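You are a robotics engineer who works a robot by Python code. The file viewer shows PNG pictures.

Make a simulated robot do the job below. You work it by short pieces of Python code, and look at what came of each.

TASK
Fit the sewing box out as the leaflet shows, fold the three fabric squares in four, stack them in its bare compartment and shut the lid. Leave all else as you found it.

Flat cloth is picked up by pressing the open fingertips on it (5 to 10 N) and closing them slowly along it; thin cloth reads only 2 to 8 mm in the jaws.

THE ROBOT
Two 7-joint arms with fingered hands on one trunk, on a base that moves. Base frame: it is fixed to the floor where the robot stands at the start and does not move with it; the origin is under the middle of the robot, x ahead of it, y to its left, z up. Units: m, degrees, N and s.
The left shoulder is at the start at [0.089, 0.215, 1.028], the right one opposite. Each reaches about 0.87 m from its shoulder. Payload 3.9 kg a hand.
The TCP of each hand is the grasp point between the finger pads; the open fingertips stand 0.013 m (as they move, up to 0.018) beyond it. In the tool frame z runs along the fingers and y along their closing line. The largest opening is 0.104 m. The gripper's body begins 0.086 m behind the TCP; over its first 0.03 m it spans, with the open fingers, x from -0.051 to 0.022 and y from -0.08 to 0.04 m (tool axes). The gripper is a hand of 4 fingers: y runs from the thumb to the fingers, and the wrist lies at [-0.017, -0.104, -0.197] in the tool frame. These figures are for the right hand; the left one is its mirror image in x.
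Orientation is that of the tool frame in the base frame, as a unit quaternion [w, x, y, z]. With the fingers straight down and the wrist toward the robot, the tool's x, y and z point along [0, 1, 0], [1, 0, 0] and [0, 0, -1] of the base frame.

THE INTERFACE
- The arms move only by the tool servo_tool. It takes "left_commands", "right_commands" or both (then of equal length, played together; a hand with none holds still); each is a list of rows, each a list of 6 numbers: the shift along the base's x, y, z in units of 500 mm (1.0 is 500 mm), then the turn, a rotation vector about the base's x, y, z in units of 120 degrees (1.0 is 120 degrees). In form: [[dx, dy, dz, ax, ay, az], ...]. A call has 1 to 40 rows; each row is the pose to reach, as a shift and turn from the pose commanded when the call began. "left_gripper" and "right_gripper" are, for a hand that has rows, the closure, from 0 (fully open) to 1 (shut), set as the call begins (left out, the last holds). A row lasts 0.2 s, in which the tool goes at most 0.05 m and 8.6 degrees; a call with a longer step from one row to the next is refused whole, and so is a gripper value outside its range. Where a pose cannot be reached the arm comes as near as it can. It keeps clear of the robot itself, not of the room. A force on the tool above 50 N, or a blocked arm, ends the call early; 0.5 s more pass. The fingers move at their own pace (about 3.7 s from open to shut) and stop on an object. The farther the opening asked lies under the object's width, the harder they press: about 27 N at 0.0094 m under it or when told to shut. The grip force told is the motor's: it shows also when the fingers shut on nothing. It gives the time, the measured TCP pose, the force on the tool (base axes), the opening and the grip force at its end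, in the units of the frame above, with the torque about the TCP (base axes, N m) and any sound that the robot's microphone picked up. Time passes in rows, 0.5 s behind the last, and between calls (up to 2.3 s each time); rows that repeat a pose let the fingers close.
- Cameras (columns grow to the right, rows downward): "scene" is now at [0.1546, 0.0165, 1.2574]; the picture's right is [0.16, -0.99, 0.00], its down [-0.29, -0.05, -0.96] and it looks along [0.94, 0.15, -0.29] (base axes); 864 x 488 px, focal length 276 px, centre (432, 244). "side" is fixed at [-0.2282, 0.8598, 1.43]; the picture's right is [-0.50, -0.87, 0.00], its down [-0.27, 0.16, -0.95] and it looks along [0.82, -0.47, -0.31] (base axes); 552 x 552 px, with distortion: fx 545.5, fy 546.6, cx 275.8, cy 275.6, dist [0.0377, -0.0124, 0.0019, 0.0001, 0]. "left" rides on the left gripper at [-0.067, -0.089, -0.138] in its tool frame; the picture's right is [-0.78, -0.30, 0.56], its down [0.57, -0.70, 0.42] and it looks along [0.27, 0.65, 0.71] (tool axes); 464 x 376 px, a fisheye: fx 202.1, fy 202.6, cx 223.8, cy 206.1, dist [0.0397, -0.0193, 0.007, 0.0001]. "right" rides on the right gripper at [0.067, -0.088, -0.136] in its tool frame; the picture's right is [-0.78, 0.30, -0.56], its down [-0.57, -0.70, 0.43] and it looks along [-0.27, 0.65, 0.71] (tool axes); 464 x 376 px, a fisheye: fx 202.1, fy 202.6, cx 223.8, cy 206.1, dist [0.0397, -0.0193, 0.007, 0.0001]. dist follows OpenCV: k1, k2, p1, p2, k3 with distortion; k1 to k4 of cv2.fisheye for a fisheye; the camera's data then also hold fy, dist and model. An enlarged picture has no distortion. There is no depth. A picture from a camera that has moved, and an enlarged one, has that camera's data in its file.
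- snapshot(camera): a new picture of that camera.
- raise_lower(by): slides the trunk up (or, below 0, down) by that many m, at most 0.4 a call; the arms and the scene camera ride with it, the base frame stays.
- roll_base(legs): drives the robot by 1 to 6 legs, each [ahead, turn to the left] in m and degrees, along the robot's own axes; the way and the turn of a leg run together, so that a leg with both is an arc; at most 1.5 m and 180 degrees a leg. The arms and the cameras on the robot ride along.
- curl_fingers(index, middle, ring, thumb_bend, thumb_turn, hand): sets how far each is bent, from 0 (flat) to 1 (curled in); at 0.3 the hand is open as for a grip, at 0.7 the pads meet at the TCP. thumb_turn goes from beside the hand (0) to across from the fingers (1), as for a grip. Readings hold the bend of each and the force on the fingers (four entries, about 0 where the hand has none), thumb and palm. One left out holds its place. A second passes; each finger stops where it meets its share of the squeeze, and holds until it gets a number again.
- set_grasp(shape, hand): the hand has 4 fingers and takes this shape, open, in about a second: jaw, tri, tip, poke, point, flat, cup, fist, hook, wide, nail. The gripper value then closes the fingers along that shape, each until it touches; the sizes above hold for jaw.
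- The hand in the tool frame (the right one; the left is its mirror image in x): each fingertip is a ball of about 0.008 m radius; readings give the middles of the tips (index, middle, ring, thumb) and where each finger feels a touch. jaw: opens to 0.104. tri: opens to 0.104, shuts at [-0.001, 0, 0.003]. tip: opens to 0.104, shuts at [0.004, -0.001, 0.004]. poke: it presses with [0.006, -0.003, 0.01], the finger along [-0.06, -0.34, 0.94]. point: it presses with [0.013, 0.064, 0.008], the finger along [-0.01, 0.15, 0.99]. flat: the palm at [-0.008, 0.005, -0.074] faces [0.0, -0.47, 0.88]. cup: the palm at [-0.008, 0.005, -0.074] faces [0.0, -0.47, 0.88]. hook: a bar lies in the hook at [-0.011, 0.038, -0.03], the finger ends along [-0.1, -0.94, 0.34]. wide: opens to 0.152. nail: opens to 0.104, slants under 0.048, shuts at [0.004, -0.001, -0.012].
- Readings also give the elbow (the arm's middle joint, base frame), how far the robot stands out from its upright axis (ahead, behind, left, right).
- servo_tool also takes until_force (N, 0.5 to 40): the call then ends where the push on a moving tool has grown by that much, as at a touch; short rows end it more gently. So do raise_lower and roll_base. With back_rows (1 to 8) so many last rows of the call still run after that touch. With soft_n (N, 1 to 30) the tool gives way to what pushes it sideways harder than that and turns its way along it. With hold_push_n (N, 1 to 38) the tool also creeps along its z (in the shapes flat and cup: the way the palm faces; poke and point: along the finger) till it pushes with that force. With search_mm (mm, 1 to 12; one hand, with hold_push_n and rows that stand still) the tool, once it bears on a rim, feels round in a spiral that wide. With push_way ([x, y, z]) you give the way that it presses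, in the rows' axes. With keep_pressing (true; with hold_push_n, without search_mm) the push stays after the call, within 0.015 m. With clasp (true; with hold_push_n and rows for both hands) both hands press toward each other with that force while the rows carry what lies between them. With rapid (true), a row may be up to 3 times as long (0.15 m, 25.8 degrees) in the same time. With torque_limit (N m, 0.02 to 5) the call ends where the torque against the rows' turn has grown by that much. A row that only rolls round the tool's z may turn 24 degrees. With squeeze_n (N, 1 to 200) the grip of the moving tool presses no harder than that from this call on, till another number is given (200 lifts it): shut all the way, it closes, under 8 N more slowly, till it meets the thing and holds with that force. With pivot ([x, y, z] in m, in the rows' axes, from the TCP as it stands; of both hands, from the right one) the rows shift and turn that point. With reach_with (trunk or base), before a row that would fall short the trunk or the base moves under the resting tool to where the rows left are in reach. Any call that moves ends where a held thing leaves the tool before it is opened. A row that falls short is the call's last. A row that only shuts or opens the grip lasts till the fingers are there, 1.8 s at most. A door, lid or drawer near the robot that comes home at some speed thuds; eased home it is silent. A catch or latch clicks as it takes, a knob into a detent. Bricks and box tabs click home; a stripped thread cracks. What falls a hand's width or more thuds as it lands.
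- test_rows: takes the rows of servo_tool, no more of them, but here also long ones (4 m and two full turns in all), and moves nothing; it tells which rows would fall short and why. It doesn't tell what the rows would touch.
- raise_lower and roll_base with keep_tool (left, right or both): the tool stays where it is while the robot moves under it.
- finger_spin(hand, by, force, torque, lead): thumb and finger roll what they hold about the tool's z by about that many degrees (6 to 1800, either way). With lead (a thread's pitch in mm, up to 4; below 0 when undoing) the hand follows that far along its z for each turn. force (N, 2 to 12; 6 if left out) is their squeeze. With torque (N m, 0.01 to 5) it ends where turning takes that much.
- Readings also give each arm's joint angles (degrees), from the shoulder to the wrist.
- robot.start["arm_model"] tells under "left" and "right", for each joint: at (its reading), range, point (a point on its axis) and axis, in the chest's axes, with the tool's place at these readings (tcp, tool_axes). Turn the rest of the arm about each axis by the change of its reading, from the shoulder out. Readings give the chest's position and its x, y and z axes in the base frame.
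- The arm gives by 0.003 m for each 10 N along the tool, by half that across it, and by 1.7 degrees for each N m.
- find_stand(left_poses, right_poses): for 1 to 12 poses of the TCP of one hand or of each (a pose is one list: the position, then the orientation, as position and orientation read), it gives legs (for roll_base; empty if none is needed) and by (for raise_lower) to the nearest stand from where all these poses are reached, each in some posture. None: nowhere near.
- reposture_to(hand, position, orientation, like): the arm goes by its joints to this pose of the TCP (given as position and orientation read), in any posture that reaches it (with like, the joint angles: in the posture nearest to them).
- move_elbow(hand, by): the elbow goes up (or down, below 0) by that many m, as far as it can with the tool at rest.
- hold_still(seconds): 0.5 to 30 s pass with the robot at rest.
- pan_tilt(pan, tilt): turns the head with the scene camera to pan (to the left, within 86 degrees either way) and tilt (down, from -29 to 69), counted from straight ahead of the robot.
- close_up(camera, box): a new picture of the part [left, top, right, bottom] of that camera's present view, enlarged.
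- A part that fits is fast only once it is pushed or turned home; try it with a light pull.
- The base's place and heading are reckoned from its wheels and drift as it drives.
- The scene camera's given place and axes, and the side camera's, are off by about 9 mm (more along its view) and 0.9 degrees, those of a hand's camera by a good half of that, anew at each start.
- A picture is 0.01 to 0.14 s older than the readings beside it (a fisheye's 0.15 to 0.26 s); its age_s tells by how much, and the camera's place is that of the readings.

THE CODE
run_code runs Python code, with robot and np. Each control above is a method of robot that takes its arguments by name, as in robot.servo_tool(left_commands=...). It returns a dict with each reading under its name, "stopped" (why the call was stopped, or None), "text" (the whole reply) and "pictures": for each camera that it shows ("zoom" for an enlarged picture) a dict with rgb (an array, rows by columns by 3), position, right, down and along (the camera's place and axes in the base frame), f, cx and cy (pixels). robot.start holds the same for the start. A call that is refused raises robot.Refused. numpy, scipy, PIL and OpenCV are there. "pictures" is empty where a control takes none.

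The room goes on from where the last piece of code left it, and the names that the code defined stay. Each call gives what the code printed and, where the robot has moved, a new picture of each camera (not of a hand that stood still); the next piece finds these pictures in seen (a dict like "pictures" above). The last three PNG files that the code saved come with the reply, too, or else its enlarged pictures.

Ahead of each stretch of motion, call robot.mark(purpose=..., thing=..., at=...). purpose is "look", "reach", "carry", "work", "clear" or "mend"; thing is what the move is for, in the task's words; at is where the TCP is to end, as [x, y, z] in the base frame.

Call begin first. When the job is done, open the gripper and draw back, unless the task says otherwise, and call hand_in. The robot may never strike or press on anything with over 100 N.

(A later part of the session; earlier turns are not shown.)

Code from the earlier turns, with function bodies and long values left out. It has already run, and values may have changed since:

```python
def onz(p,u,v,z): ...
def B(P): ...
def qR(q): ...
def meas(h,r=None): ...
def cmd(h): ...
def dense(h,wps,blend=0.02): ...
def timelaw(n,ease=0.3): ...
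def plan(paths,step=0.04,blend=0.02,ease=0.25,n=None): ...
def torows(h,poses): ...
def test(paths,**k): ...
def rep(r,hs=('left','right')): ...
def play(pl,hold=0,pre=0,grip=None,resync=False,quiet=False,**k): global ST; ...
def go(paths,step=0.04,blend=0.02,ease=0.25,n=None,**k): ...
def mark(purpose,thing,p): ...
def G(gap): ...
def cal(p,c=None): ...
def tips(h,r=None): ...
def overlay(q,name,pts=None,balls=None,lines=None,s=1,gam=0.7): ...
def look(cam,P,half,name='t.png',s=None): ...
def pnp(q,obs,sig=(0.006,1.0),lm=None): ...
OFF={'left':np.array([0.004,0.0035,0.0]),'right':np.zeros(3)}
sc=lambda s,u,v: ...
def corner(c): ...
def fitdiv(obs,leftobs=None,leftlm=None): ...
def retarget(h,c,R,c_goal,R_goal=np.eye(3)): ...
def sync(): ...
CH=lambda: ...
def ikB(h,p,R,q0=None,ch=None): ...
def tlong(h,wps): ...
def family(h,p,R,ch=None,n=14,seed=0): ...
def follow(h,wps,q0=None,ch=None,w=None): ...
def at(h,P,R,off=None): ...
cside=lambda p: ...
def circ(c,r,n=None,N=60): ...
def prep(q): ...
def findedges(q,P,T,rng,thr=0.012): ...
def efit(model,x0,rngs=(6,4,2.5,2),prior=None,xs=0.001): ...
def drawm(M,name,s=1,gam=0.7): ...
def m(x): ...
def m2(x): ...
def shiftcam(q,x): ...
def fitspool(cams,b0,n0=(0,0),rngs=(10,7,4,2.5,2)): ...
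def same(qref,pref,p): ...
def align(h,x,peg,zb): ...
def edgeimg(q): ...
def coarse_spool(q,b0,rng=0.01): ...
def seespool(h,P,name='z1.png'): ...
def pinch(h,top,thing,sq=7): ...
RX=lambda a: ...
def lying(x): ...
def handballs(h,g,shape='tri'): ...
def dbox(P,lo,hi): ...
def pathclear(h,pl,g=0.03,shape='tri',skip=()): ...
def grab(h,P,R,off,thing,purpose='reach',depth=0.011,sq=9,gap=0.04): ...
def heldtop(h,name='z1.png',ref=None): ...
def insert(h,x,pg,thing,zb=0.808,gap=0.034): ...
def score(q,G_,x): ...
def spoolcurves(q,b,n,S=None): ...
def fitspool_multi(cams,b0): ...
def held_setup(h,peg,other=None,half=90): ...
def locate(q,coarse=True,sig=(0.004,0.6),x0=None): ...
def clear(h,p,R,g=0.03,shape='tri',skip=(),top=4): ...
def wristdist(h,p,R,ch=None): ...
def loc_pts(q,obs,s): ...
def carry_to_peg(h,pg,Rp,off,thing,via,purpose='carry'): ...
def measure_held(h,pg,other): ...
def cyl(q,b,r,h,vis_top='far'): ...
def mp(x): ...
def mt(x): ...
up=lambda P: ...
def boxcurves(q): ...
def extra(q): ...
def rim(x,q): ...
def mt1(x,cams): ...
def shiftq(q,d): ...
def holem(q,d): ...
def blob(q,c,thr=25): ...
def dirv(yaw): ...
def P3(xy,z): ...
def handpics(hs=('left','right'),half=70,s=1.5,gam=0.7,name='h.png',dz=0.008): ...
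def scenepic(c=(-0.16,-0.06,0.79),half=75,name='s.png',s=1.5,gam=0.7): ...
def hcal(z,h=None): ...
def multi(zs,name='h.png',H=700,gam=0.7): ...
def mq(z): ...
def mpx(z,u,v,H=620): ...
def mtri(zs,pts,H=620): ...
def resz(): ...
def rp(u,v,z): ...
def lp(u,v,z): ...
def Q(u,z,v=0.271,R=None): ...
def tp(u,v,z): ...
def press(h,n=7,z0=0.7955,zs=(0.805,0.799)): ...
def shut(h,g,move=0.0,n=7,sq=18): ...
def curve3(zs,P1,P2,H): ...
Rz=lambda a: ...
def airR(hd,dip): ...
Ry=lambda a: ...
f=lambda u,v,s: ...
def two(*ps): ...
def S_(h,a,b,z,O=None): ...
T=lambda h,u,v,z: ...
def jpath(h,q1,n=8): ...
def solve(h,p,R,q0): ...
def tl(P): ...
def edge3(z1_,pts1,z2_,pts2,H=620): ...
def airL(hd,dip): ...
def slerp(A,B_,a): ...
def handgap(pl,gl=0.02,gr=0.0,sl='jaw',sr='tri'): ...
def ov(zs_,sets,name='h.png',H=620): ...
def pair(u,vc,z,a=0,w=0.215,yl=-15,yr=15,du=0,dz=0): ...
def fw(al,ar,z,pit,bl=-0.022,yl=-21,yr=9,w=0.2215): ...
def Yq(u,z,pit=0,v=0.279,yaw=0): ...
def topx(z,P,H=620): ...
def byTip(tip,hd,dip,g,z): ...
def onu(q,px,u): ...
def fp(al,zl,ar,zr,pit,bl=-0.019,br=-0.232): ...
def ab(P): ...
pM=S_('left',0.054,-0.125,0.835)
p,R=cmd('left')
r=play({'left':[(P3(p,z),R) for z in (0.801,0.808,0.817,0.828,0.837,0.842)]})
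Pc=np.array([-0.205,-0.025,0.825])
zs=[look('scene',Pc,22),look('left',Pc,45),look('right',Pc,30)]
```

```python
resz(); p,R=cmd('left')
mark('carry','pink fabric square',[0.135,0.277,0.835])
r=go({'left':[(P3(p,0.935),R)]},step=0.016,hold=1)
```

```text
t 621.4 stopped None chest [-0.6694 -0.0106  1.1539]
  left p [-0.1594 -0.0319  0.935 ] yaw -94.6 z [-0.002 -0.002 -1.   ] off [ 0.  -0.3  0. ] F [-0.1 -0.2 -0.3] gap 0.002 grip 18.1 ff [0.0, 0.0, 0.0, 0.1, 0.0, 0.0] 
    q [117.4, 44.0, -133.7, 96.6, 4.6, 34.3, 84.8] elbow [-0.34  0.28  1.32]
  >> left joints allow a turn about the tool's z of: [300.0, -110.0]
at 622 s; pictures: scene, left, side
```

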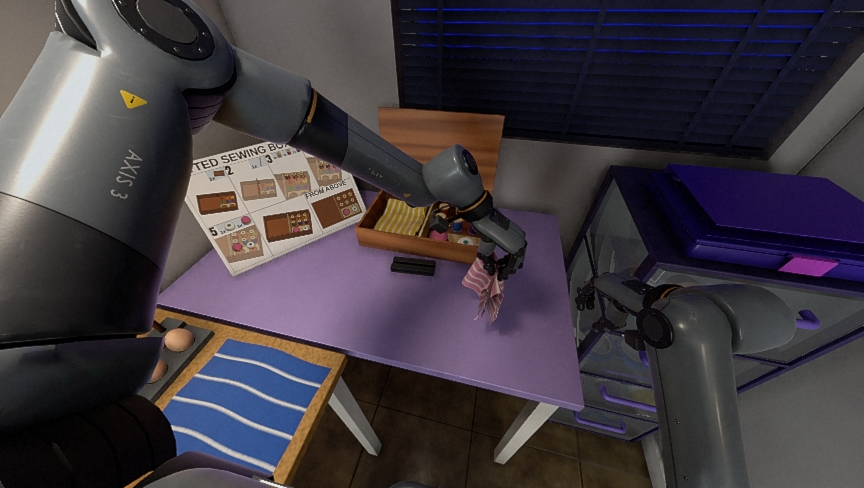

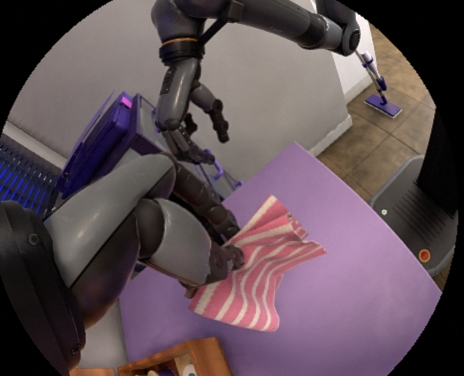

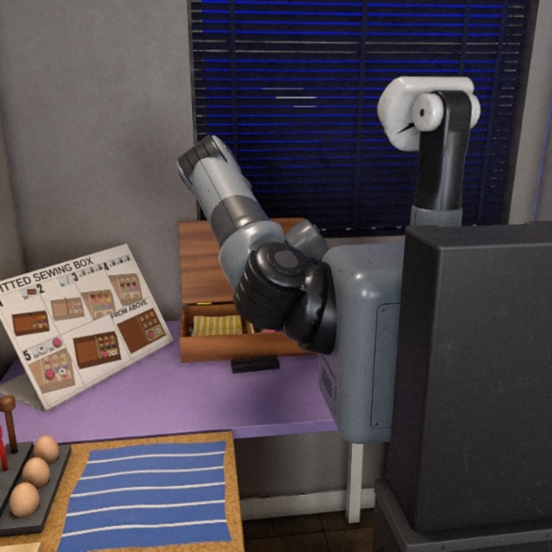

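```python
Pc=np.array([-0.16,-0.03,0.885])
zs=[look('scene',Pc,55),look('left',Pc,110),look('right',Pc,80)]
multi(zs,'h.png',620,0.6)
Pc=np.array([0.115,0.27,0.82])
zb=[look('scene',Pc,40),look('side',Pc,55)]
multi(zb,'h2.png',620,0.6)
```

```text
at 622 s; pictures: h.png, h2.png
```

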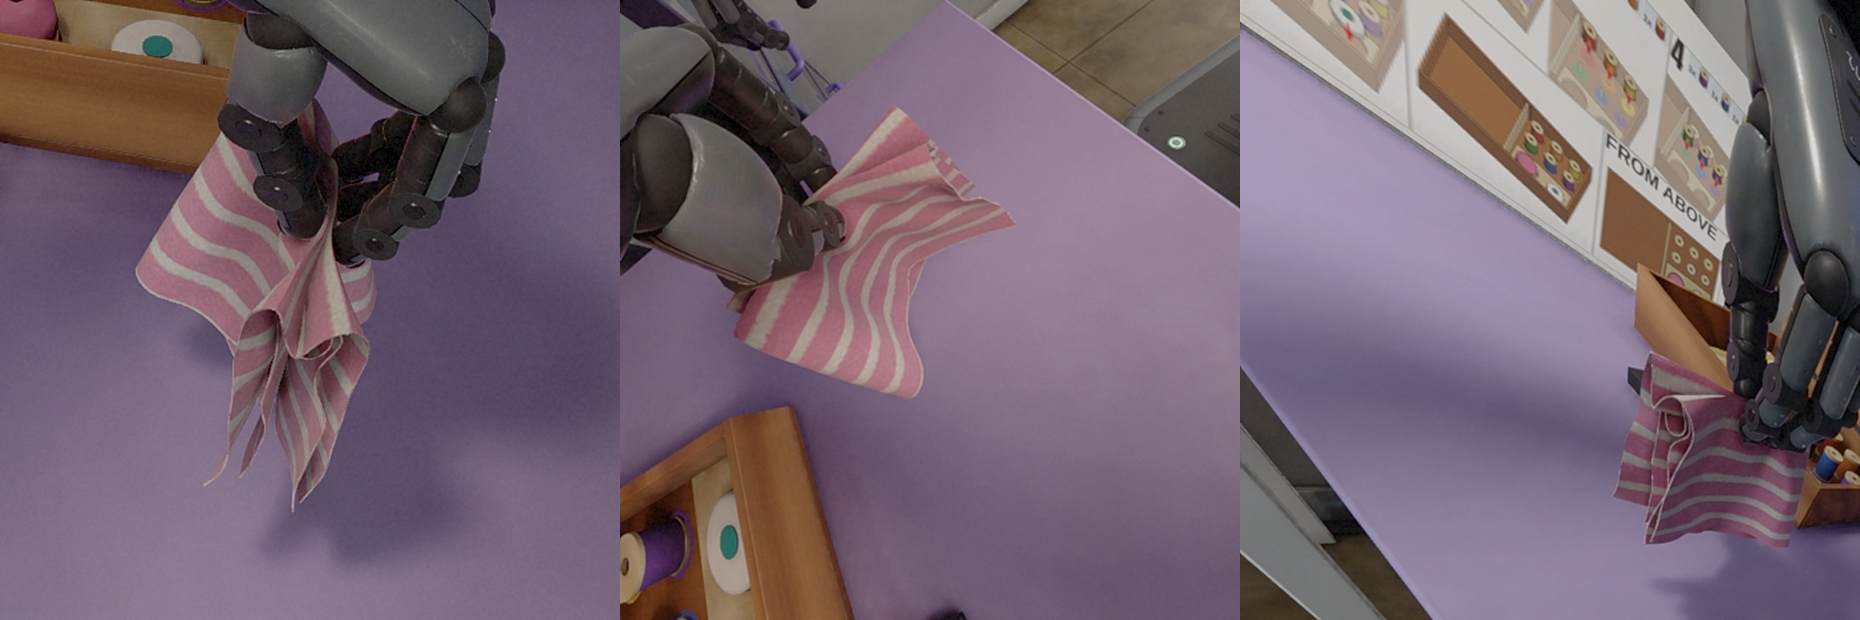

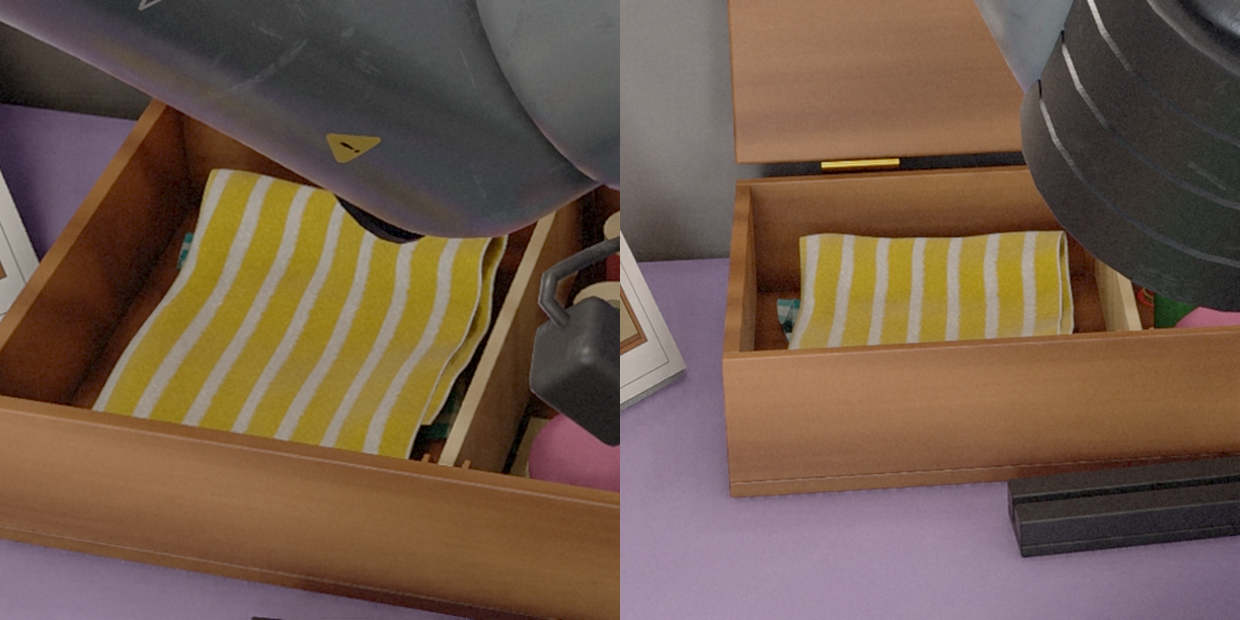

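```python
pr,Rr=meas('left')
for nm,a in [('thumb open',[(206,485),(1015,225),(1614,495)]),('fing open',[(294,511),None,(1646,543)]),('thumb crease',[(138,275),(918,397),None]),('fing crease',[(370,318),None,(1790,546)]),('ridge open',[(262,308),(897,109),(1652,354)])]:
    P,e=mtri(zs,a); print(nm,e,tl(P-OFF['left']))
q=mq(zb[0])
for nm,a in [('back-left',[(213,170),(802,236),]),('back-right',[(505,236),(1066,231)])]:
    P,e=mtri(zb,a); print(nm,P,e)
for a in [(95,408),(410,455)]: print(onz(q,*mpx(zb[0],*a),0.80))
```

```text
thumb open [2.4 1.5 3.7] [-0.0647 -0.0205  0.0813]
fing open [2.4 2.4] [-0.0578  0.0114  0.0936]
thumb crease [0.8 0.8] [ 0.0183 -0.0684  0.0791]
fing crease [9.9 9.9] [0.0498 0.0294 0.0936]
ridge open [9.9 8.5 4.1] [-0.0581 -0.0045 -0.0219]
back-left [0.1845 0.3359 0.8324] [0.5 0.5]
back-right [0.1645 0.2002 0.8345] [1. 1.]
[0.0581 0.3447 0.8   ]
[0.059  0.2122 0.8   ]
at 622 s; pictures: none, as the robot has not moved
```

```python
vq=0.271
wpA=[Yq(-0.135,0.945,0,0.11,-60),Yq(-0.095,0.94,0,0.245,-12),Yq(-0.05,0.922,0,vq),Yq(0,0.895,0,vq),Yq(0.04,0.882,0,vq)]
pl=plan({'left':wpA},step=0.03); print(len(pl['left']))
r=robot.test_rows(left_commands=torows('left',pl['left']+[Yq(0.095,0.866,2,vq),Yq(0.128,0.838,10,vq)])); print(r['text'].split('\n')[0])
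if r['text'].startswith('every'): r=play(pl)
```

```text
28
every row is in reach
t 630.1 stopped None chest [-0.6694 -0.0107  1.1529]
  left p [0.04   0.2715 0.8814] yaw -0.0 z [-0.002  0.004 -1.   ] off [-0.   0.5 -0.6] F [-0.3 -0.2 -0.2] gap 0.0018 grip 17.3 ff [0.0, 0.1, 0.0, 0.1, 0.0, 0.0] 
    q [38.3, 19.3, 13.6, 72.7, -163.8, 77.2, 171.8] elbow [-0.39  0.29  0.96]
  >> left joints allow a turn about the tool's z of: [70.0, 0.0]
at 630 s; pictures: scene, left, side
```

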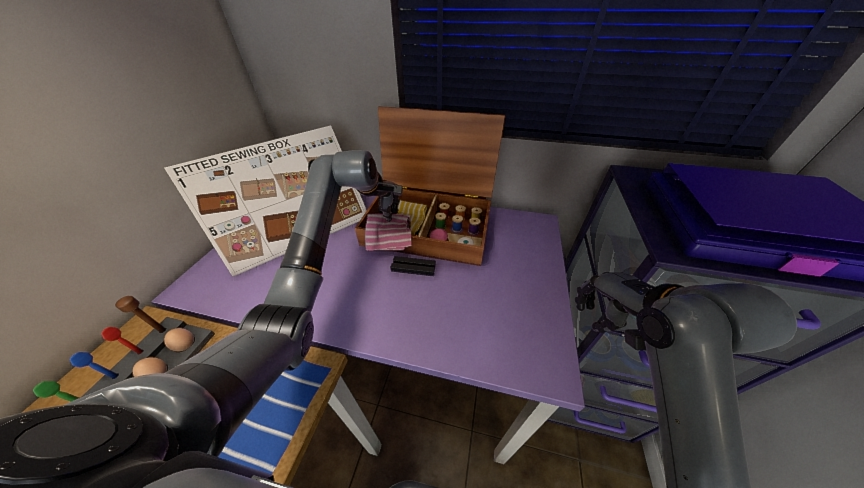

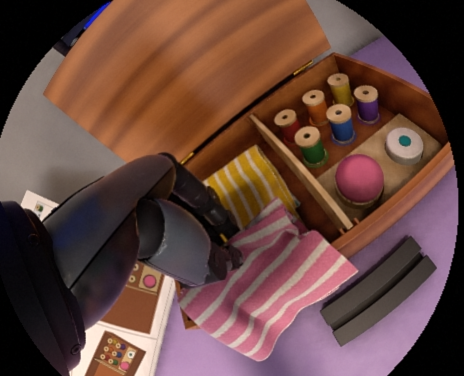

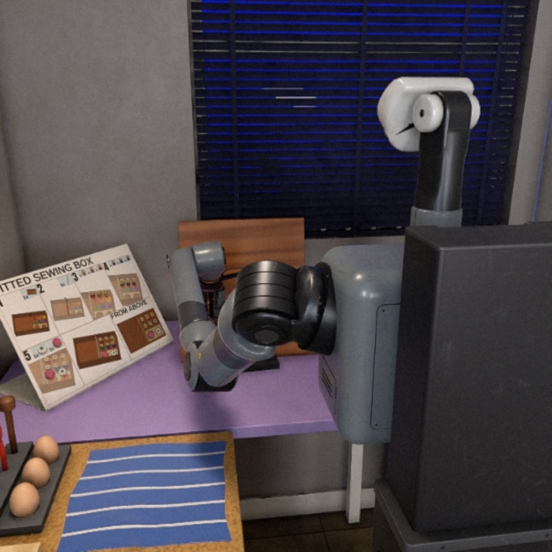

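```python
Pc=np.array([0.03,0.275,0.86])
zs=[look('scene',Pc,50),look('left',Pc,130),look('side',Pc,70)]
multi(zs,'h.png',620,0.6)
zr=[look('right',Pc,40)]; multi(zr,'h2.png',620,0.6)
```

```text
at 630 s; pictures: h.png, h2.png
```

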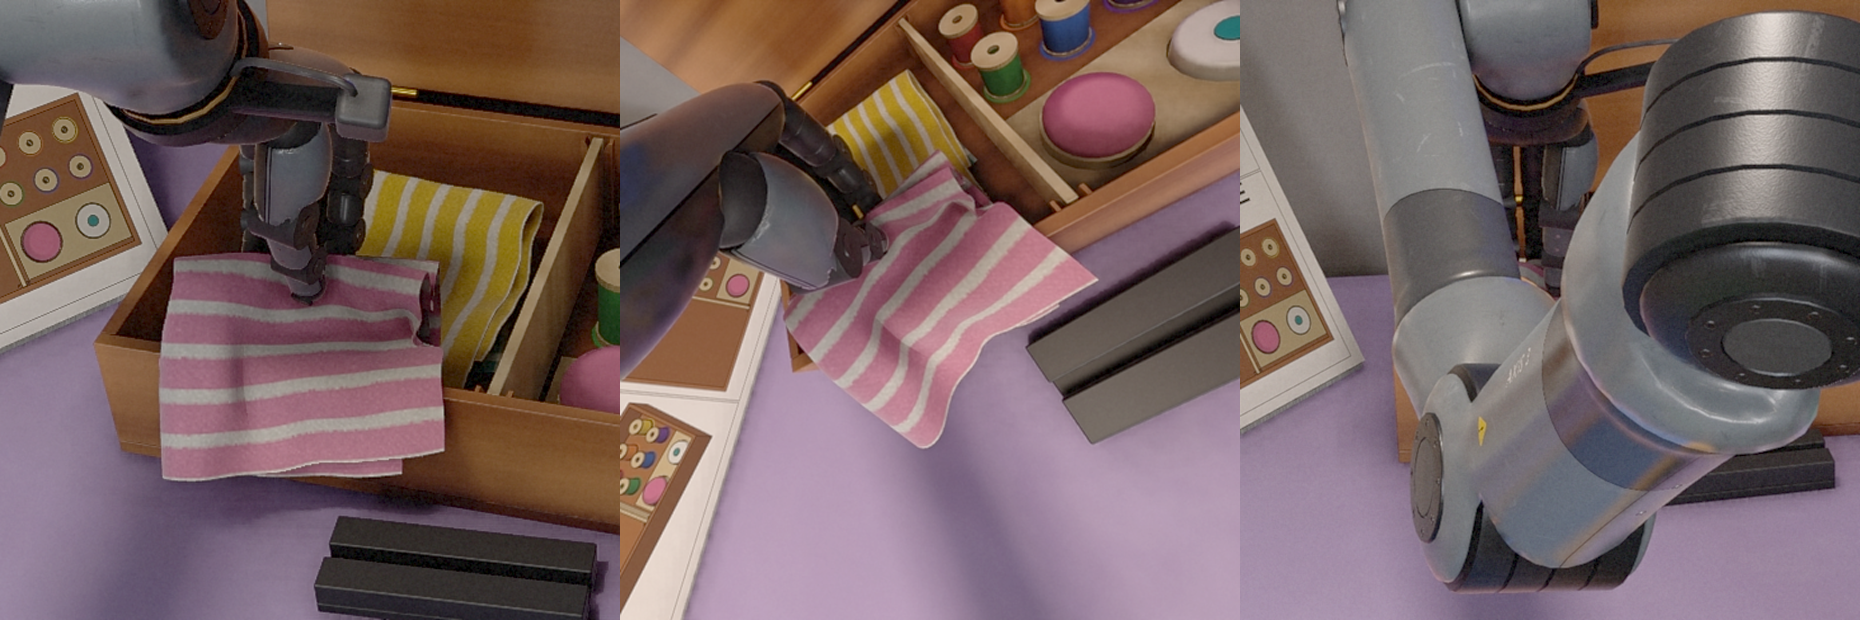

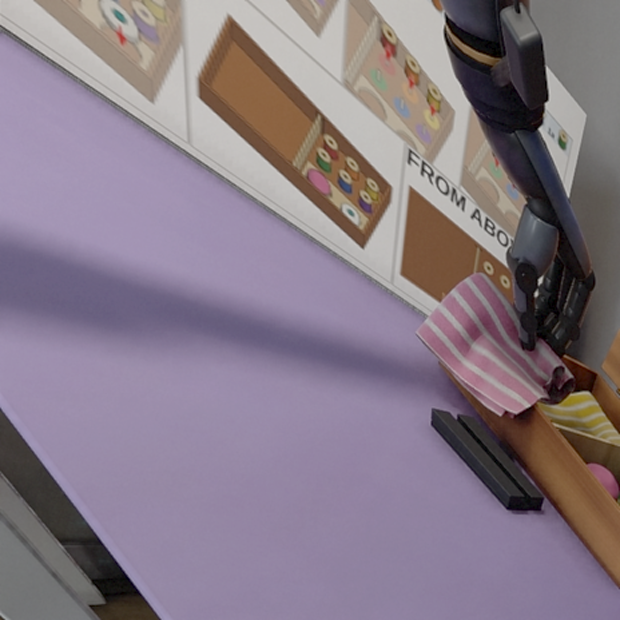

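```python
for nm,a in [('end right',[(444,452),(1097,280),None]),('end left',[(165,478),(925,446),None]),('ridge right',[(425,275),(947,167),None]),('ridge left',[(175,270),(783,318),None])]:
    print(nm,*mtri(zs,a))
print(robot.start['arm_model']['left'] if isinstance(robot.start['arm_model']['left'],dict) and False else [j['range'] for j in robot.start['arm_model']['left']['joints']] if 'joints' in robot.start['arm_model']['left'] else robot.start['arm_model']['left'].keys())
```

```text
end right [-0.024   0.1942  0.8371] [1.3 1.3]
end left [-0.0562  0.3133  0.8228] [3.6 3.6]
ridge right [0.0378 0.2183 0.8852] [1.7 1.7]
ridge left [0.014  0.3315 0.8873] [1.7 1.7]
dict_keys(['at', 'range', 'point', 'axis', 'slides', 'tcp', 'tool_axes'])
at 630 s; pictures: none, as the robot has not moved
```

```python
vq=0.274
wpB=[Yq(0.065,0.877,0,vq,-7),Yq(0.098,0.867,2,vq,-9),Yq(0.122,0.852,6,vq,-9),Yq(0.130,0.840,10,vq,-9)]
pl=plan({'left':wpB},step=0.014); print(len(pl['left']))
r=robot.test_rows(left_commands=torows('left',pl['left'])); print(r['text'].split('\n')[0])
if r['text'].startswith('every'): r=play(pl,hold=1)
```

```text
12
every row is in reach
t 633.1 stopped None chest [-0.6694 -0.0107  1.1538]
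  left p [0.1294 0.2744 0.8396] yaw -9.0 z [ 0.173 -0.023 -0.985] off [-0.6  0.4 -0.4] F [-0.4 -0.4 -0.1] gap 0.0018 grip 17.9 ff [0.0, 0.0, 0.1, 0.1, 0.0, 0.0] 
    q [50.8, 23.3, 8.3, 36.5, -145.7, 47.1, 151.9] elbow [-0.35  0.3   1.02]
  >> left joints allow a turn about the tool's z of: [20.0, -10.0]
at 633 s; pictures: scene, left, side
```

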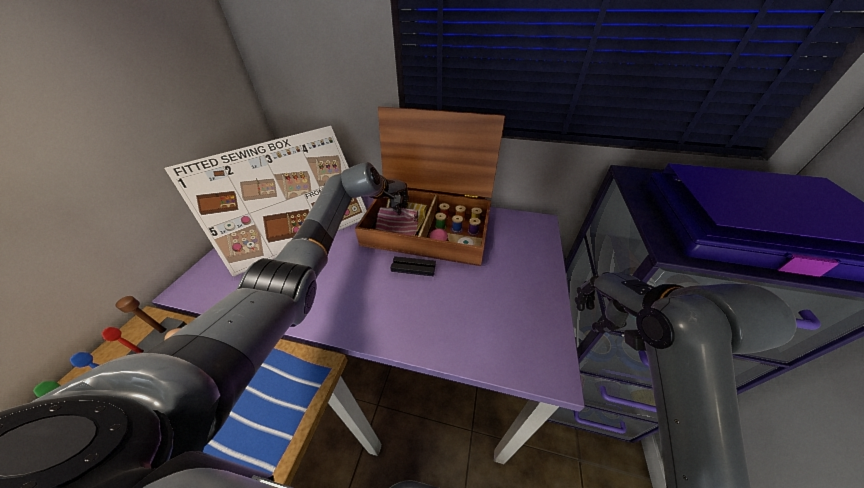

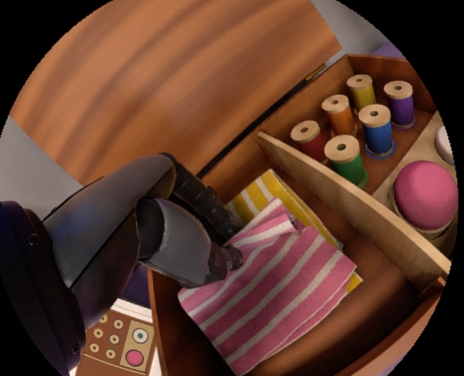

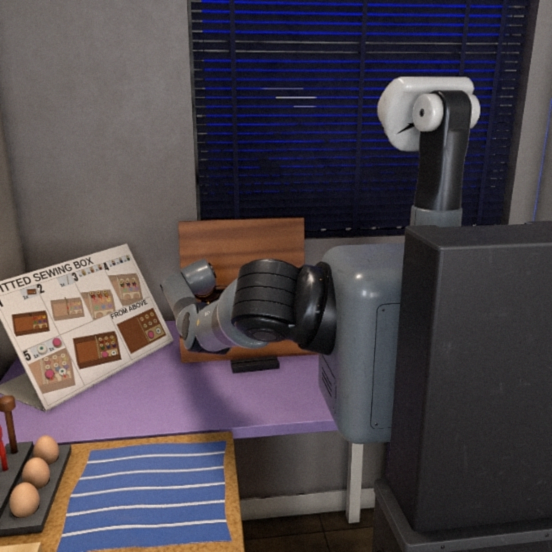

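```python
Pc=np.array([0.09,0.275,0.83])
zs=[look('scene',Pc,42),look('left',Pc,130),look('right',Pc,30)]
multi(zs,'h.png',620,0.6)
```

```text
at 633 s; pictures: h.png
```

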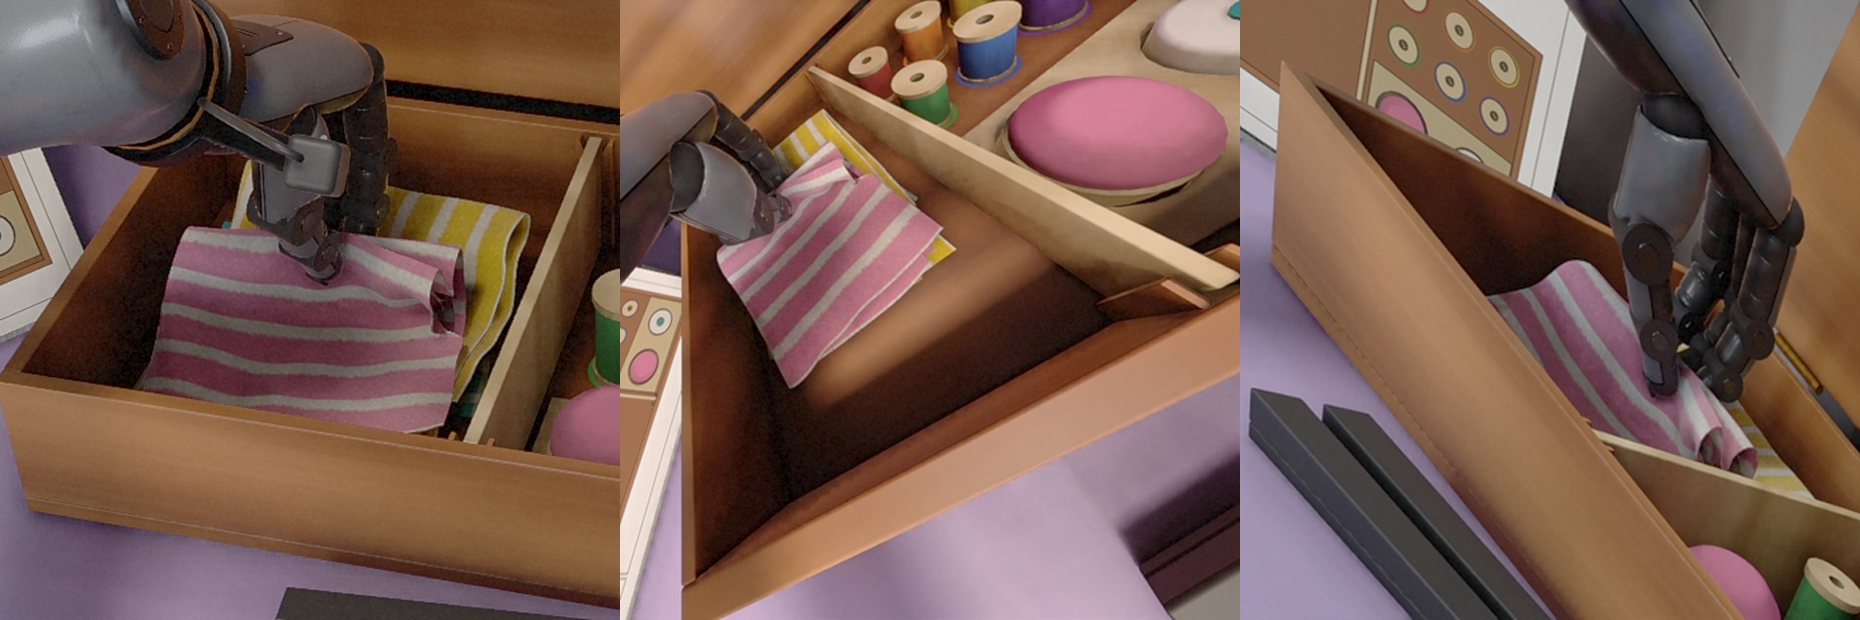

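```python
rows=[Yq(0.131,0.838,10,vq,-9),Yq(0.134,0.838,11,vq,-9),Yq(0.137,0.840,12,vq,-9),Yq(0.141,0.843,13,vq,-9),Yq(0.145,0.848,14,vq,-9),Yq(0.148,0.855,15,vq,-9),Yq(0.150,0.864,15,vq,-9),Yq(0.149,0.876,15,vq,-9),Yq(0.145,0.890,15,vq,-9),Yq(0.138,0.905,15,vq,-9),Yq(0.130,0.917,15,vq,-9),Yq(0.125,0.922,15,vq,-9)]
r=robot.test_rows(left_commands=torows('left',rows)); print(r['text'].split('\n')[0])
if r['text'].startswith('every'):
    mark('clear','pink fabric square',rows[-1][0]); r=play({'left':rows},grip={'left':G(0.034)})
```

```text
every row is in reach
t 635.9 stopped None chest [-0.6694 -0.0108  1.1538]
  left p [0.1249 0.2738 0.9213] yaw -9.2 z [ 0.254 -0.041 -0.966] off [-0.1 -0.2 -0.7] F [-0.2 -0.4 -0.1] gap 0.0321 grip 0.1 ff [0.0, 0.1, 0.0, 0.0, 0.0, 0.0] 
    q [47.7, 26.4, 7.1, 52.6, -144.6, 54.5, 158.6] elbow [-0.36  0.31  1.01]
  >> left joints allow a turn about the tool's z of: [40.0, -10.0]
at 636 s; pictures: scene, left, side
```

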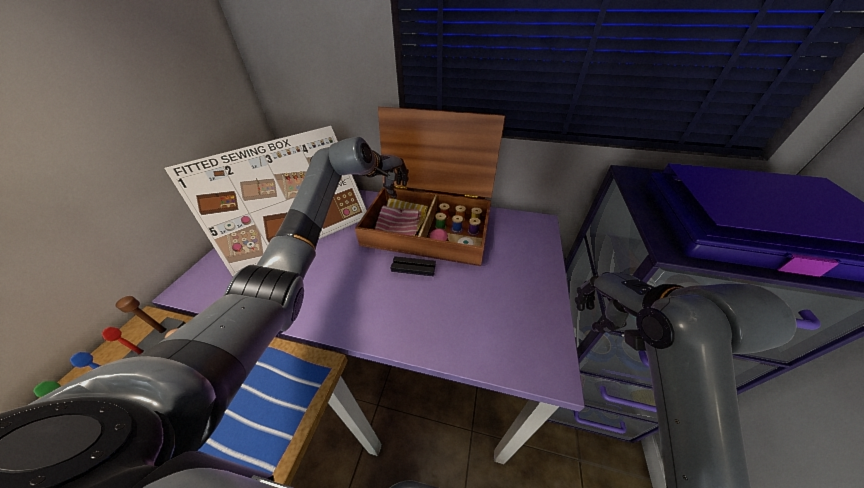

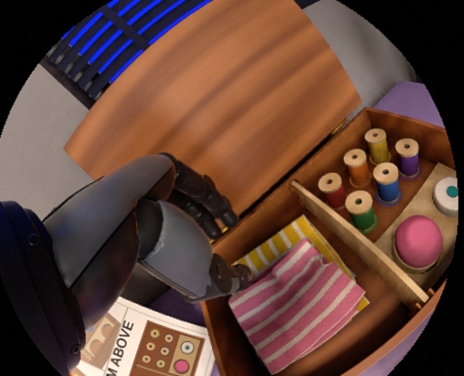

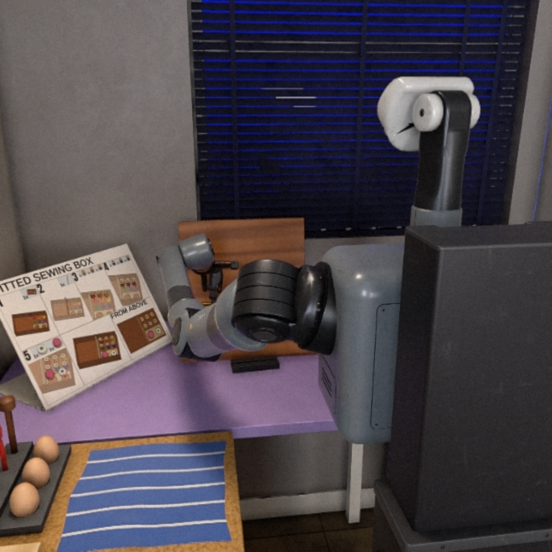

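```python
Pc=np.array([0.11,0.275,0.83])
zs=[look('scene',Pc,38),look('left',Pc,100),look('right',Pc,28)]
multi(zs,'h.png',620,0.6)
```

```text
at 636 s; pictures: h.png
```

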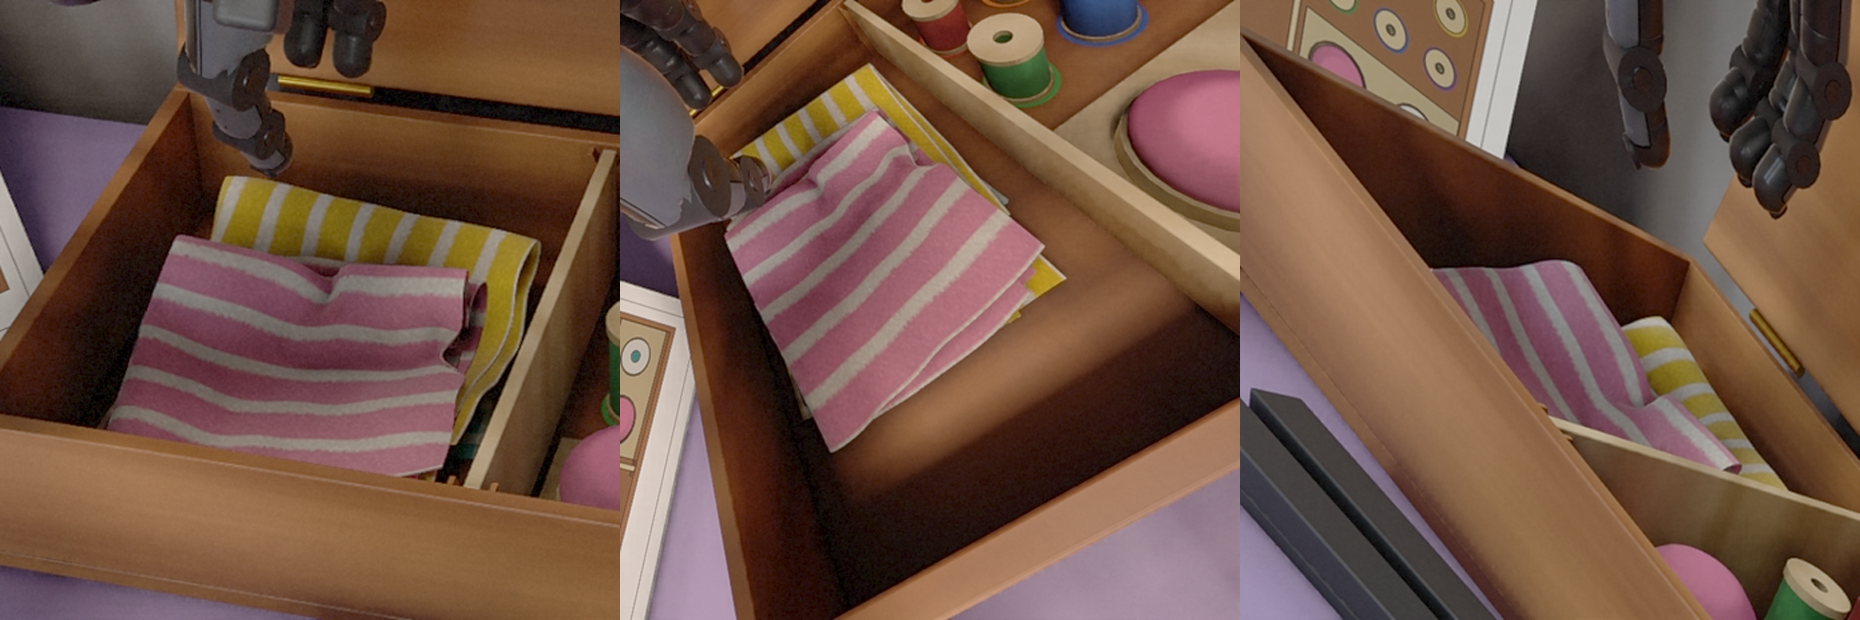

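```python
for nm,a in [('pink back-left',[(176,237),(727,235),(1572,263)]),('pink back-right top',[(465,269),(878,110),(1738,467)]),('pink front-right',[(447,468),(1045,246),None]),('pink front-left',[(106,430),(832,452),None]),('dent',[(328,298),(820,188),(1640,402)]),('yel back-right',[(538,241),(868,66),None]),('yel back-left',[(230,177),None,(1655,318)])]:
    print(nm,*mtri(zs,a))
Pc=np.array([0.13,0.215,0.825])
zc=[look('scene',Pc,15),look('left',Pc,35),look('side',[0.13,0.33,0.83],25)]
multi(zc,'h.png',620,0.55)
```

```text
pink back-left [0.1348 0.3347 0.841 ] [4.2 2.3 2.8]
pink back-right top [0.1416 0.2176 0.8382] [3.9 1.8 2.5]
pink front-right [0.0599 0.2054 0.806 ] [1.6 1.6]
pink front-left [0.0405 0.3313 0.8151] [2.1 2.1]
dent [0.1333 0.2731 0.8235] [4.6 1.7 3.1]
yel back-right [0.1789 0.2004 0.828 ] [2. 2.]
yel back-left [0.1853 0.3332 0.8354] [2.3 2.3]
at 636 s; pictures: h.png
```

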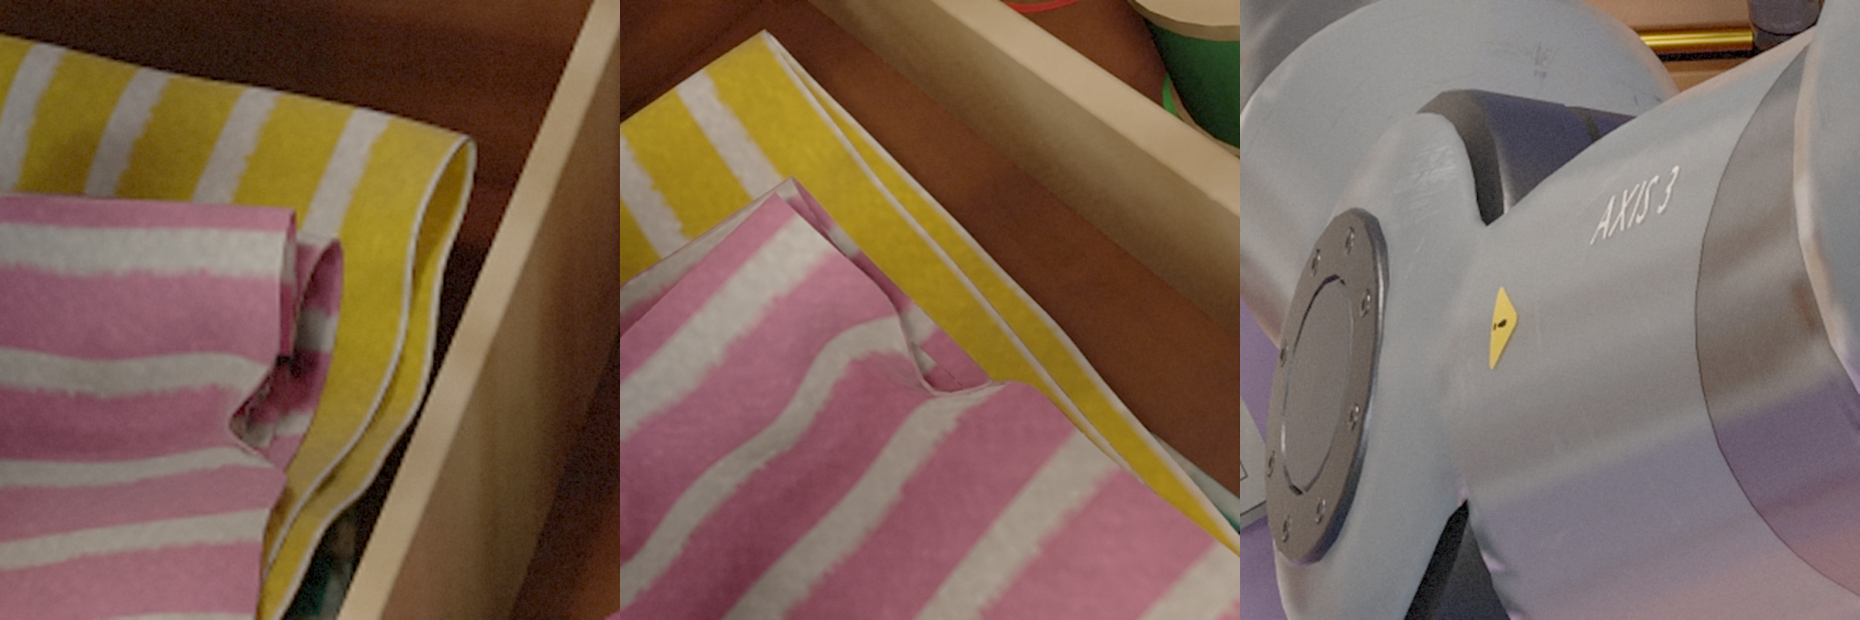

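```python
print('top lobe',mtri(zc,[(291,212),(778,192),None])); print('bottom lobe',mtri(zc,[(335,240),(793,179),None]))
for P,e in edge3(zc[1],[(800,212),(835,240),(880,275),(905,340),(935,392),(1000,383),(1060,410)],zc[0],[(290,212),(283,250),(280,345),(250,395),(232,420),(245,448),(285,468),(270,520),(262,600)]): print(P.round(4),round(e*1000,1))
print('yellow top layer, right edge')
for P,e in edge3(zc[1],[(770,38),(810,85),(860,150),(920,222),(985,298),(1040,375)],zc[0],[(465,142),(435,200),(412,270),(405,340),(375,420),(320,490),(280,550)]): print(P.round(4),round(e*1000,1))
Pc=np.array([0.14,0.275,0.83])
zd=[look('scene',Pc,22),look('left',Pc,50),look('right',Pc,16)]
multi(zd,'h.png',620,0.55)
```

```text
top lobe (array([0.1437, 0.2193, 0.8356]), array([2.7, 2.7]))
bottom lobe (array([0.1521, 0.215 , 0.8247]), array([2.6, 2.6]))
[0.1365 0.2183 0.8398] 1.3
[0.1271 0.2169 0.8439] 0.1
[0.1195 0.2157 0.8418] 0.1
[0.1205 0.2185 0.8227] 0.1
[0.1128 0.2206 0.8198] 0.0
[0.1006 0.214  0.8347] 0.1
[0.0901 0.2115 0.8417] 0.1
yellow top layer, right edge
[0.1746 0.1996 0.8308] 2.5
[0.1618 0.2    0.8328] 0.1
[0.1492 0.2019 0.8271] 0.0
[0.1396 0.2025 0.8152] 0.1
[0.1259 0.2038 0.8088] 0.1
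[0.1111 0.2066 0.8091] 0.0
at 636 s; pictures: h.png
```

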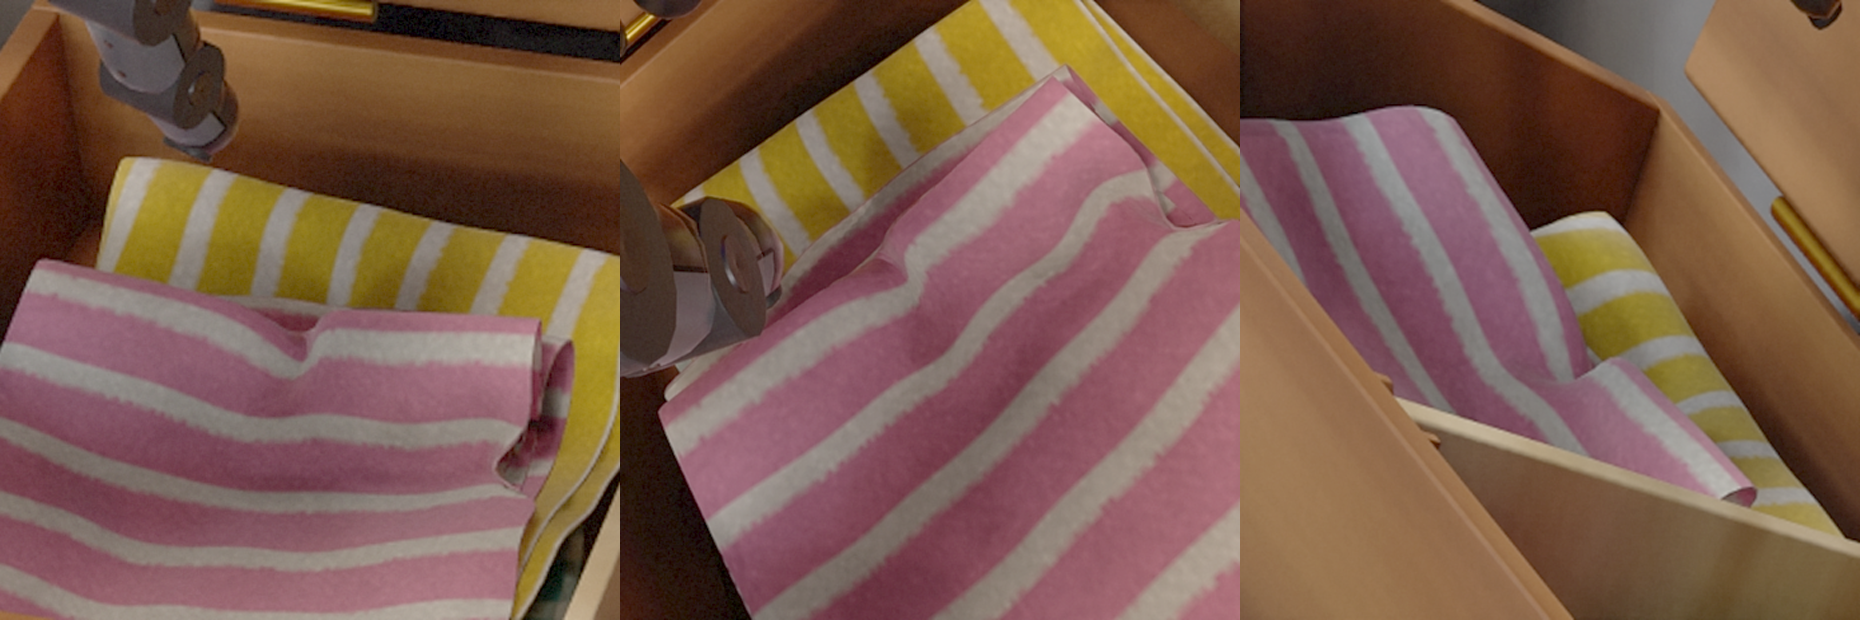

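```python
def pe(nm,a,b):
    print(nm,[(P.round(3).tolist(),round(float(e)*1000,1)) for P,e in edge3(zd[1],a,zd[0],b)])
pe('stripe1',[(680,435),(750,380),(830,325),(900,295),(922,255),(960,212),(1000,175),(1075,112)],[(30,282),(120,293),(200,318),(260,352),(295,368),(320,348),(420,345),(530,350)])
pe('stripe2',[(715,528),(830,445),(940,360),(990,305),(1040,255),(1130,188)],[(0,355),(120,385),(240,425),(370,425),(510,432)])
pe('nose',[(664,403),(760,325),(840,280),(910,210),(980,145),(1050,82)],[(40,260),(130,272),(220,298),(280,318),(330,312),(430,315),(540,320)])
pe('lower',[(815,248),(860,205),(900,175)],[(225,298),(300,302),(370,310)])
o=edge3(zd[2],[(1440,120),(1490,200),(1530,290),(1565,365),(1610,380),(1680,450),(1740,495)],zd[1],[(672,440),(750,380),(830,325),(905,295),(920,255),(1000,175),(1080,108)]); print([(P.round(3).tolist(),round(float(e)*1000,1)) for P,e in o])
# thumb tip check
print(mtri(zd[:2],[(208,125),(752,262)]),tips('left')[3])
```

```text
stripe1 [([0.136, 0.336, 0.831], 0.0), ([0.137, 0.315, 0.829], 0.0), ([0.145, 0.296, 0.815], 0.1), ([0.14, 0.277, 0.816], 0.1), ([0.142, 0.267, 0.819], 0.1), ([0.145, 0.254, 0.82], 0.3), ([0.144, 0.241, 0.822], 0.1), ([0.139, 0.221, 0.83], 1.7)]
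stripe2 [([0.119, 0.34, 0.821], 0.1), ([0.123, 0.31, 0.813], 0.0), ([0.128, 0.279, 0.806], 0.2), ([0.13, 0.263, 0.807], 0.1), ([0.132, 0.246, 0.807], 0.1), ([0.126, 0.223, 0.815], 1.5)]
nose [([0.146, 0.338, 0.829], 0.1), ([0.151, 0.31, 0.823], 0.1), ([0.15, 0.288, 0.819], 0.0), ([0.15, 0.263, 0.824], 0.2), ([0.151, 0.24, 0.826], 0.1), ([0.146, 0.22, 0.833], 1.7)]
lower [([0.17, 0.292, 0.809], 0.0), ([0.173, 0.276, 0.807], 0.0), ([0.16, 0.264, 0.82], 3.9)]
[([0.125, 0.32, 0.847], 0.0), ([0.128, 0.302, 0.843], 0.1), ([0.131, 0.286, 0.834], 0.0), ([0.133, 0.271, 0.827], 0.0), ([0.134, 0.258, 0.834], 0.2), ([0.136, 0.233, 0.836], 0.1), ([0.138, 0.217, 0.837], 2.7)]
(array([0.1012, 0.2766, 0.9052]), array([1.3, 1.3])) [0.1009 0.2782 0.9121]
at 636 s; pictures: none, as the robot has not moved
```

```python
vt=0.299
wp=[Yq(0.127,0.875,14,vt-0.003,-5),Yq(0.127,0.835,13,vt,-4)]
pl=plan({'left':wp},step=0.018)
r=robot.test_rows(left_commands=torows('left',pl['left']+[Yq(0.105,0.877,18,vt,-4),Yq(0.122,0.848,25,vt,-4)])); print(len(pl['left']),r['text'].split('\n')[0])
if r['text'].startswith('every'):
    mark('mend','pink fabric square',wp[-1][0]); r=play(pl,hold=1); print(tips('left').round(4))
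```

```text
7 every row is in reach
t 637.7 stopped None chest [-0.6694 -0.0107  1.1538]
  left p [0.1269 0.2986 0.8346] yaw -3.7 z [ 0.225 -0.018 -0.974] off [-0.1 -0.4 -0.4] F [-0.3 -0.4  0. ] gap 0.0321 grip 0.0 ff [0.1, 0.0, 0.0, 0.1, 0.0, 0.1] 
    q [46.5, 24.7, 7.3, 41.3, -146.1, 43.7, 157.6] elbow [-0.36  0.31  1.  ]
  >> left joints allow a turn about the tool's z of: [30.0, -10.0]
[[0.1508 0.2874 0.8364]
 [0.1525 0.307  0.8363]
 [0.1529 0.3298 0.8406]
 [0.1023 0.3007 0.8262]]
at 638 s; pictures: scene, left, side
```

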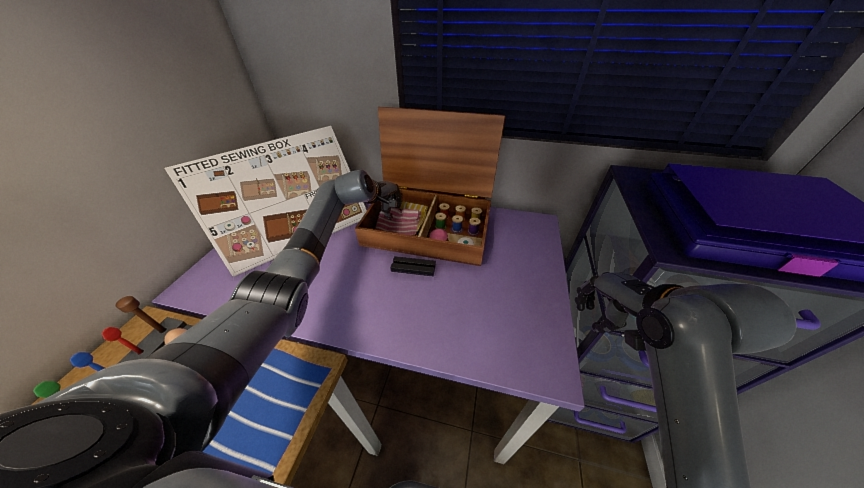

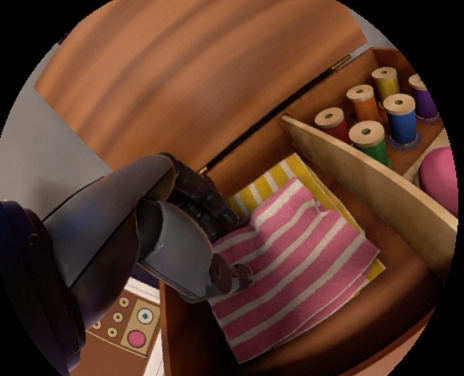

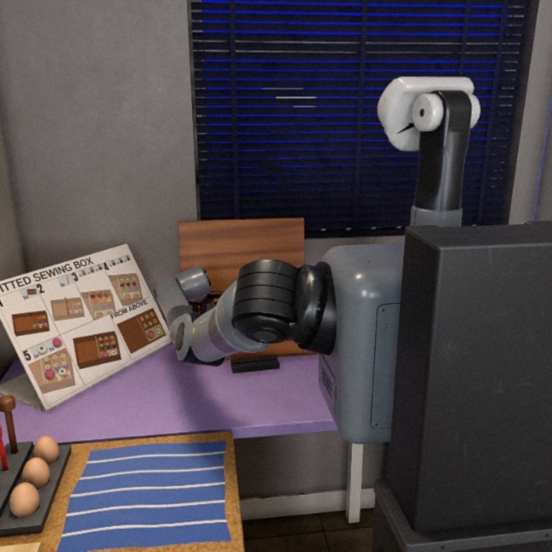

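```python
Pc=np.array([0.135,0.30,0.835])
zd=[look('scene',Pc,22),look('left',Pc,70),look('right',Pc,16)]
multi(zd,'h.png',620,0.55)
```

```text
at 638 s; pictures: h.png
```

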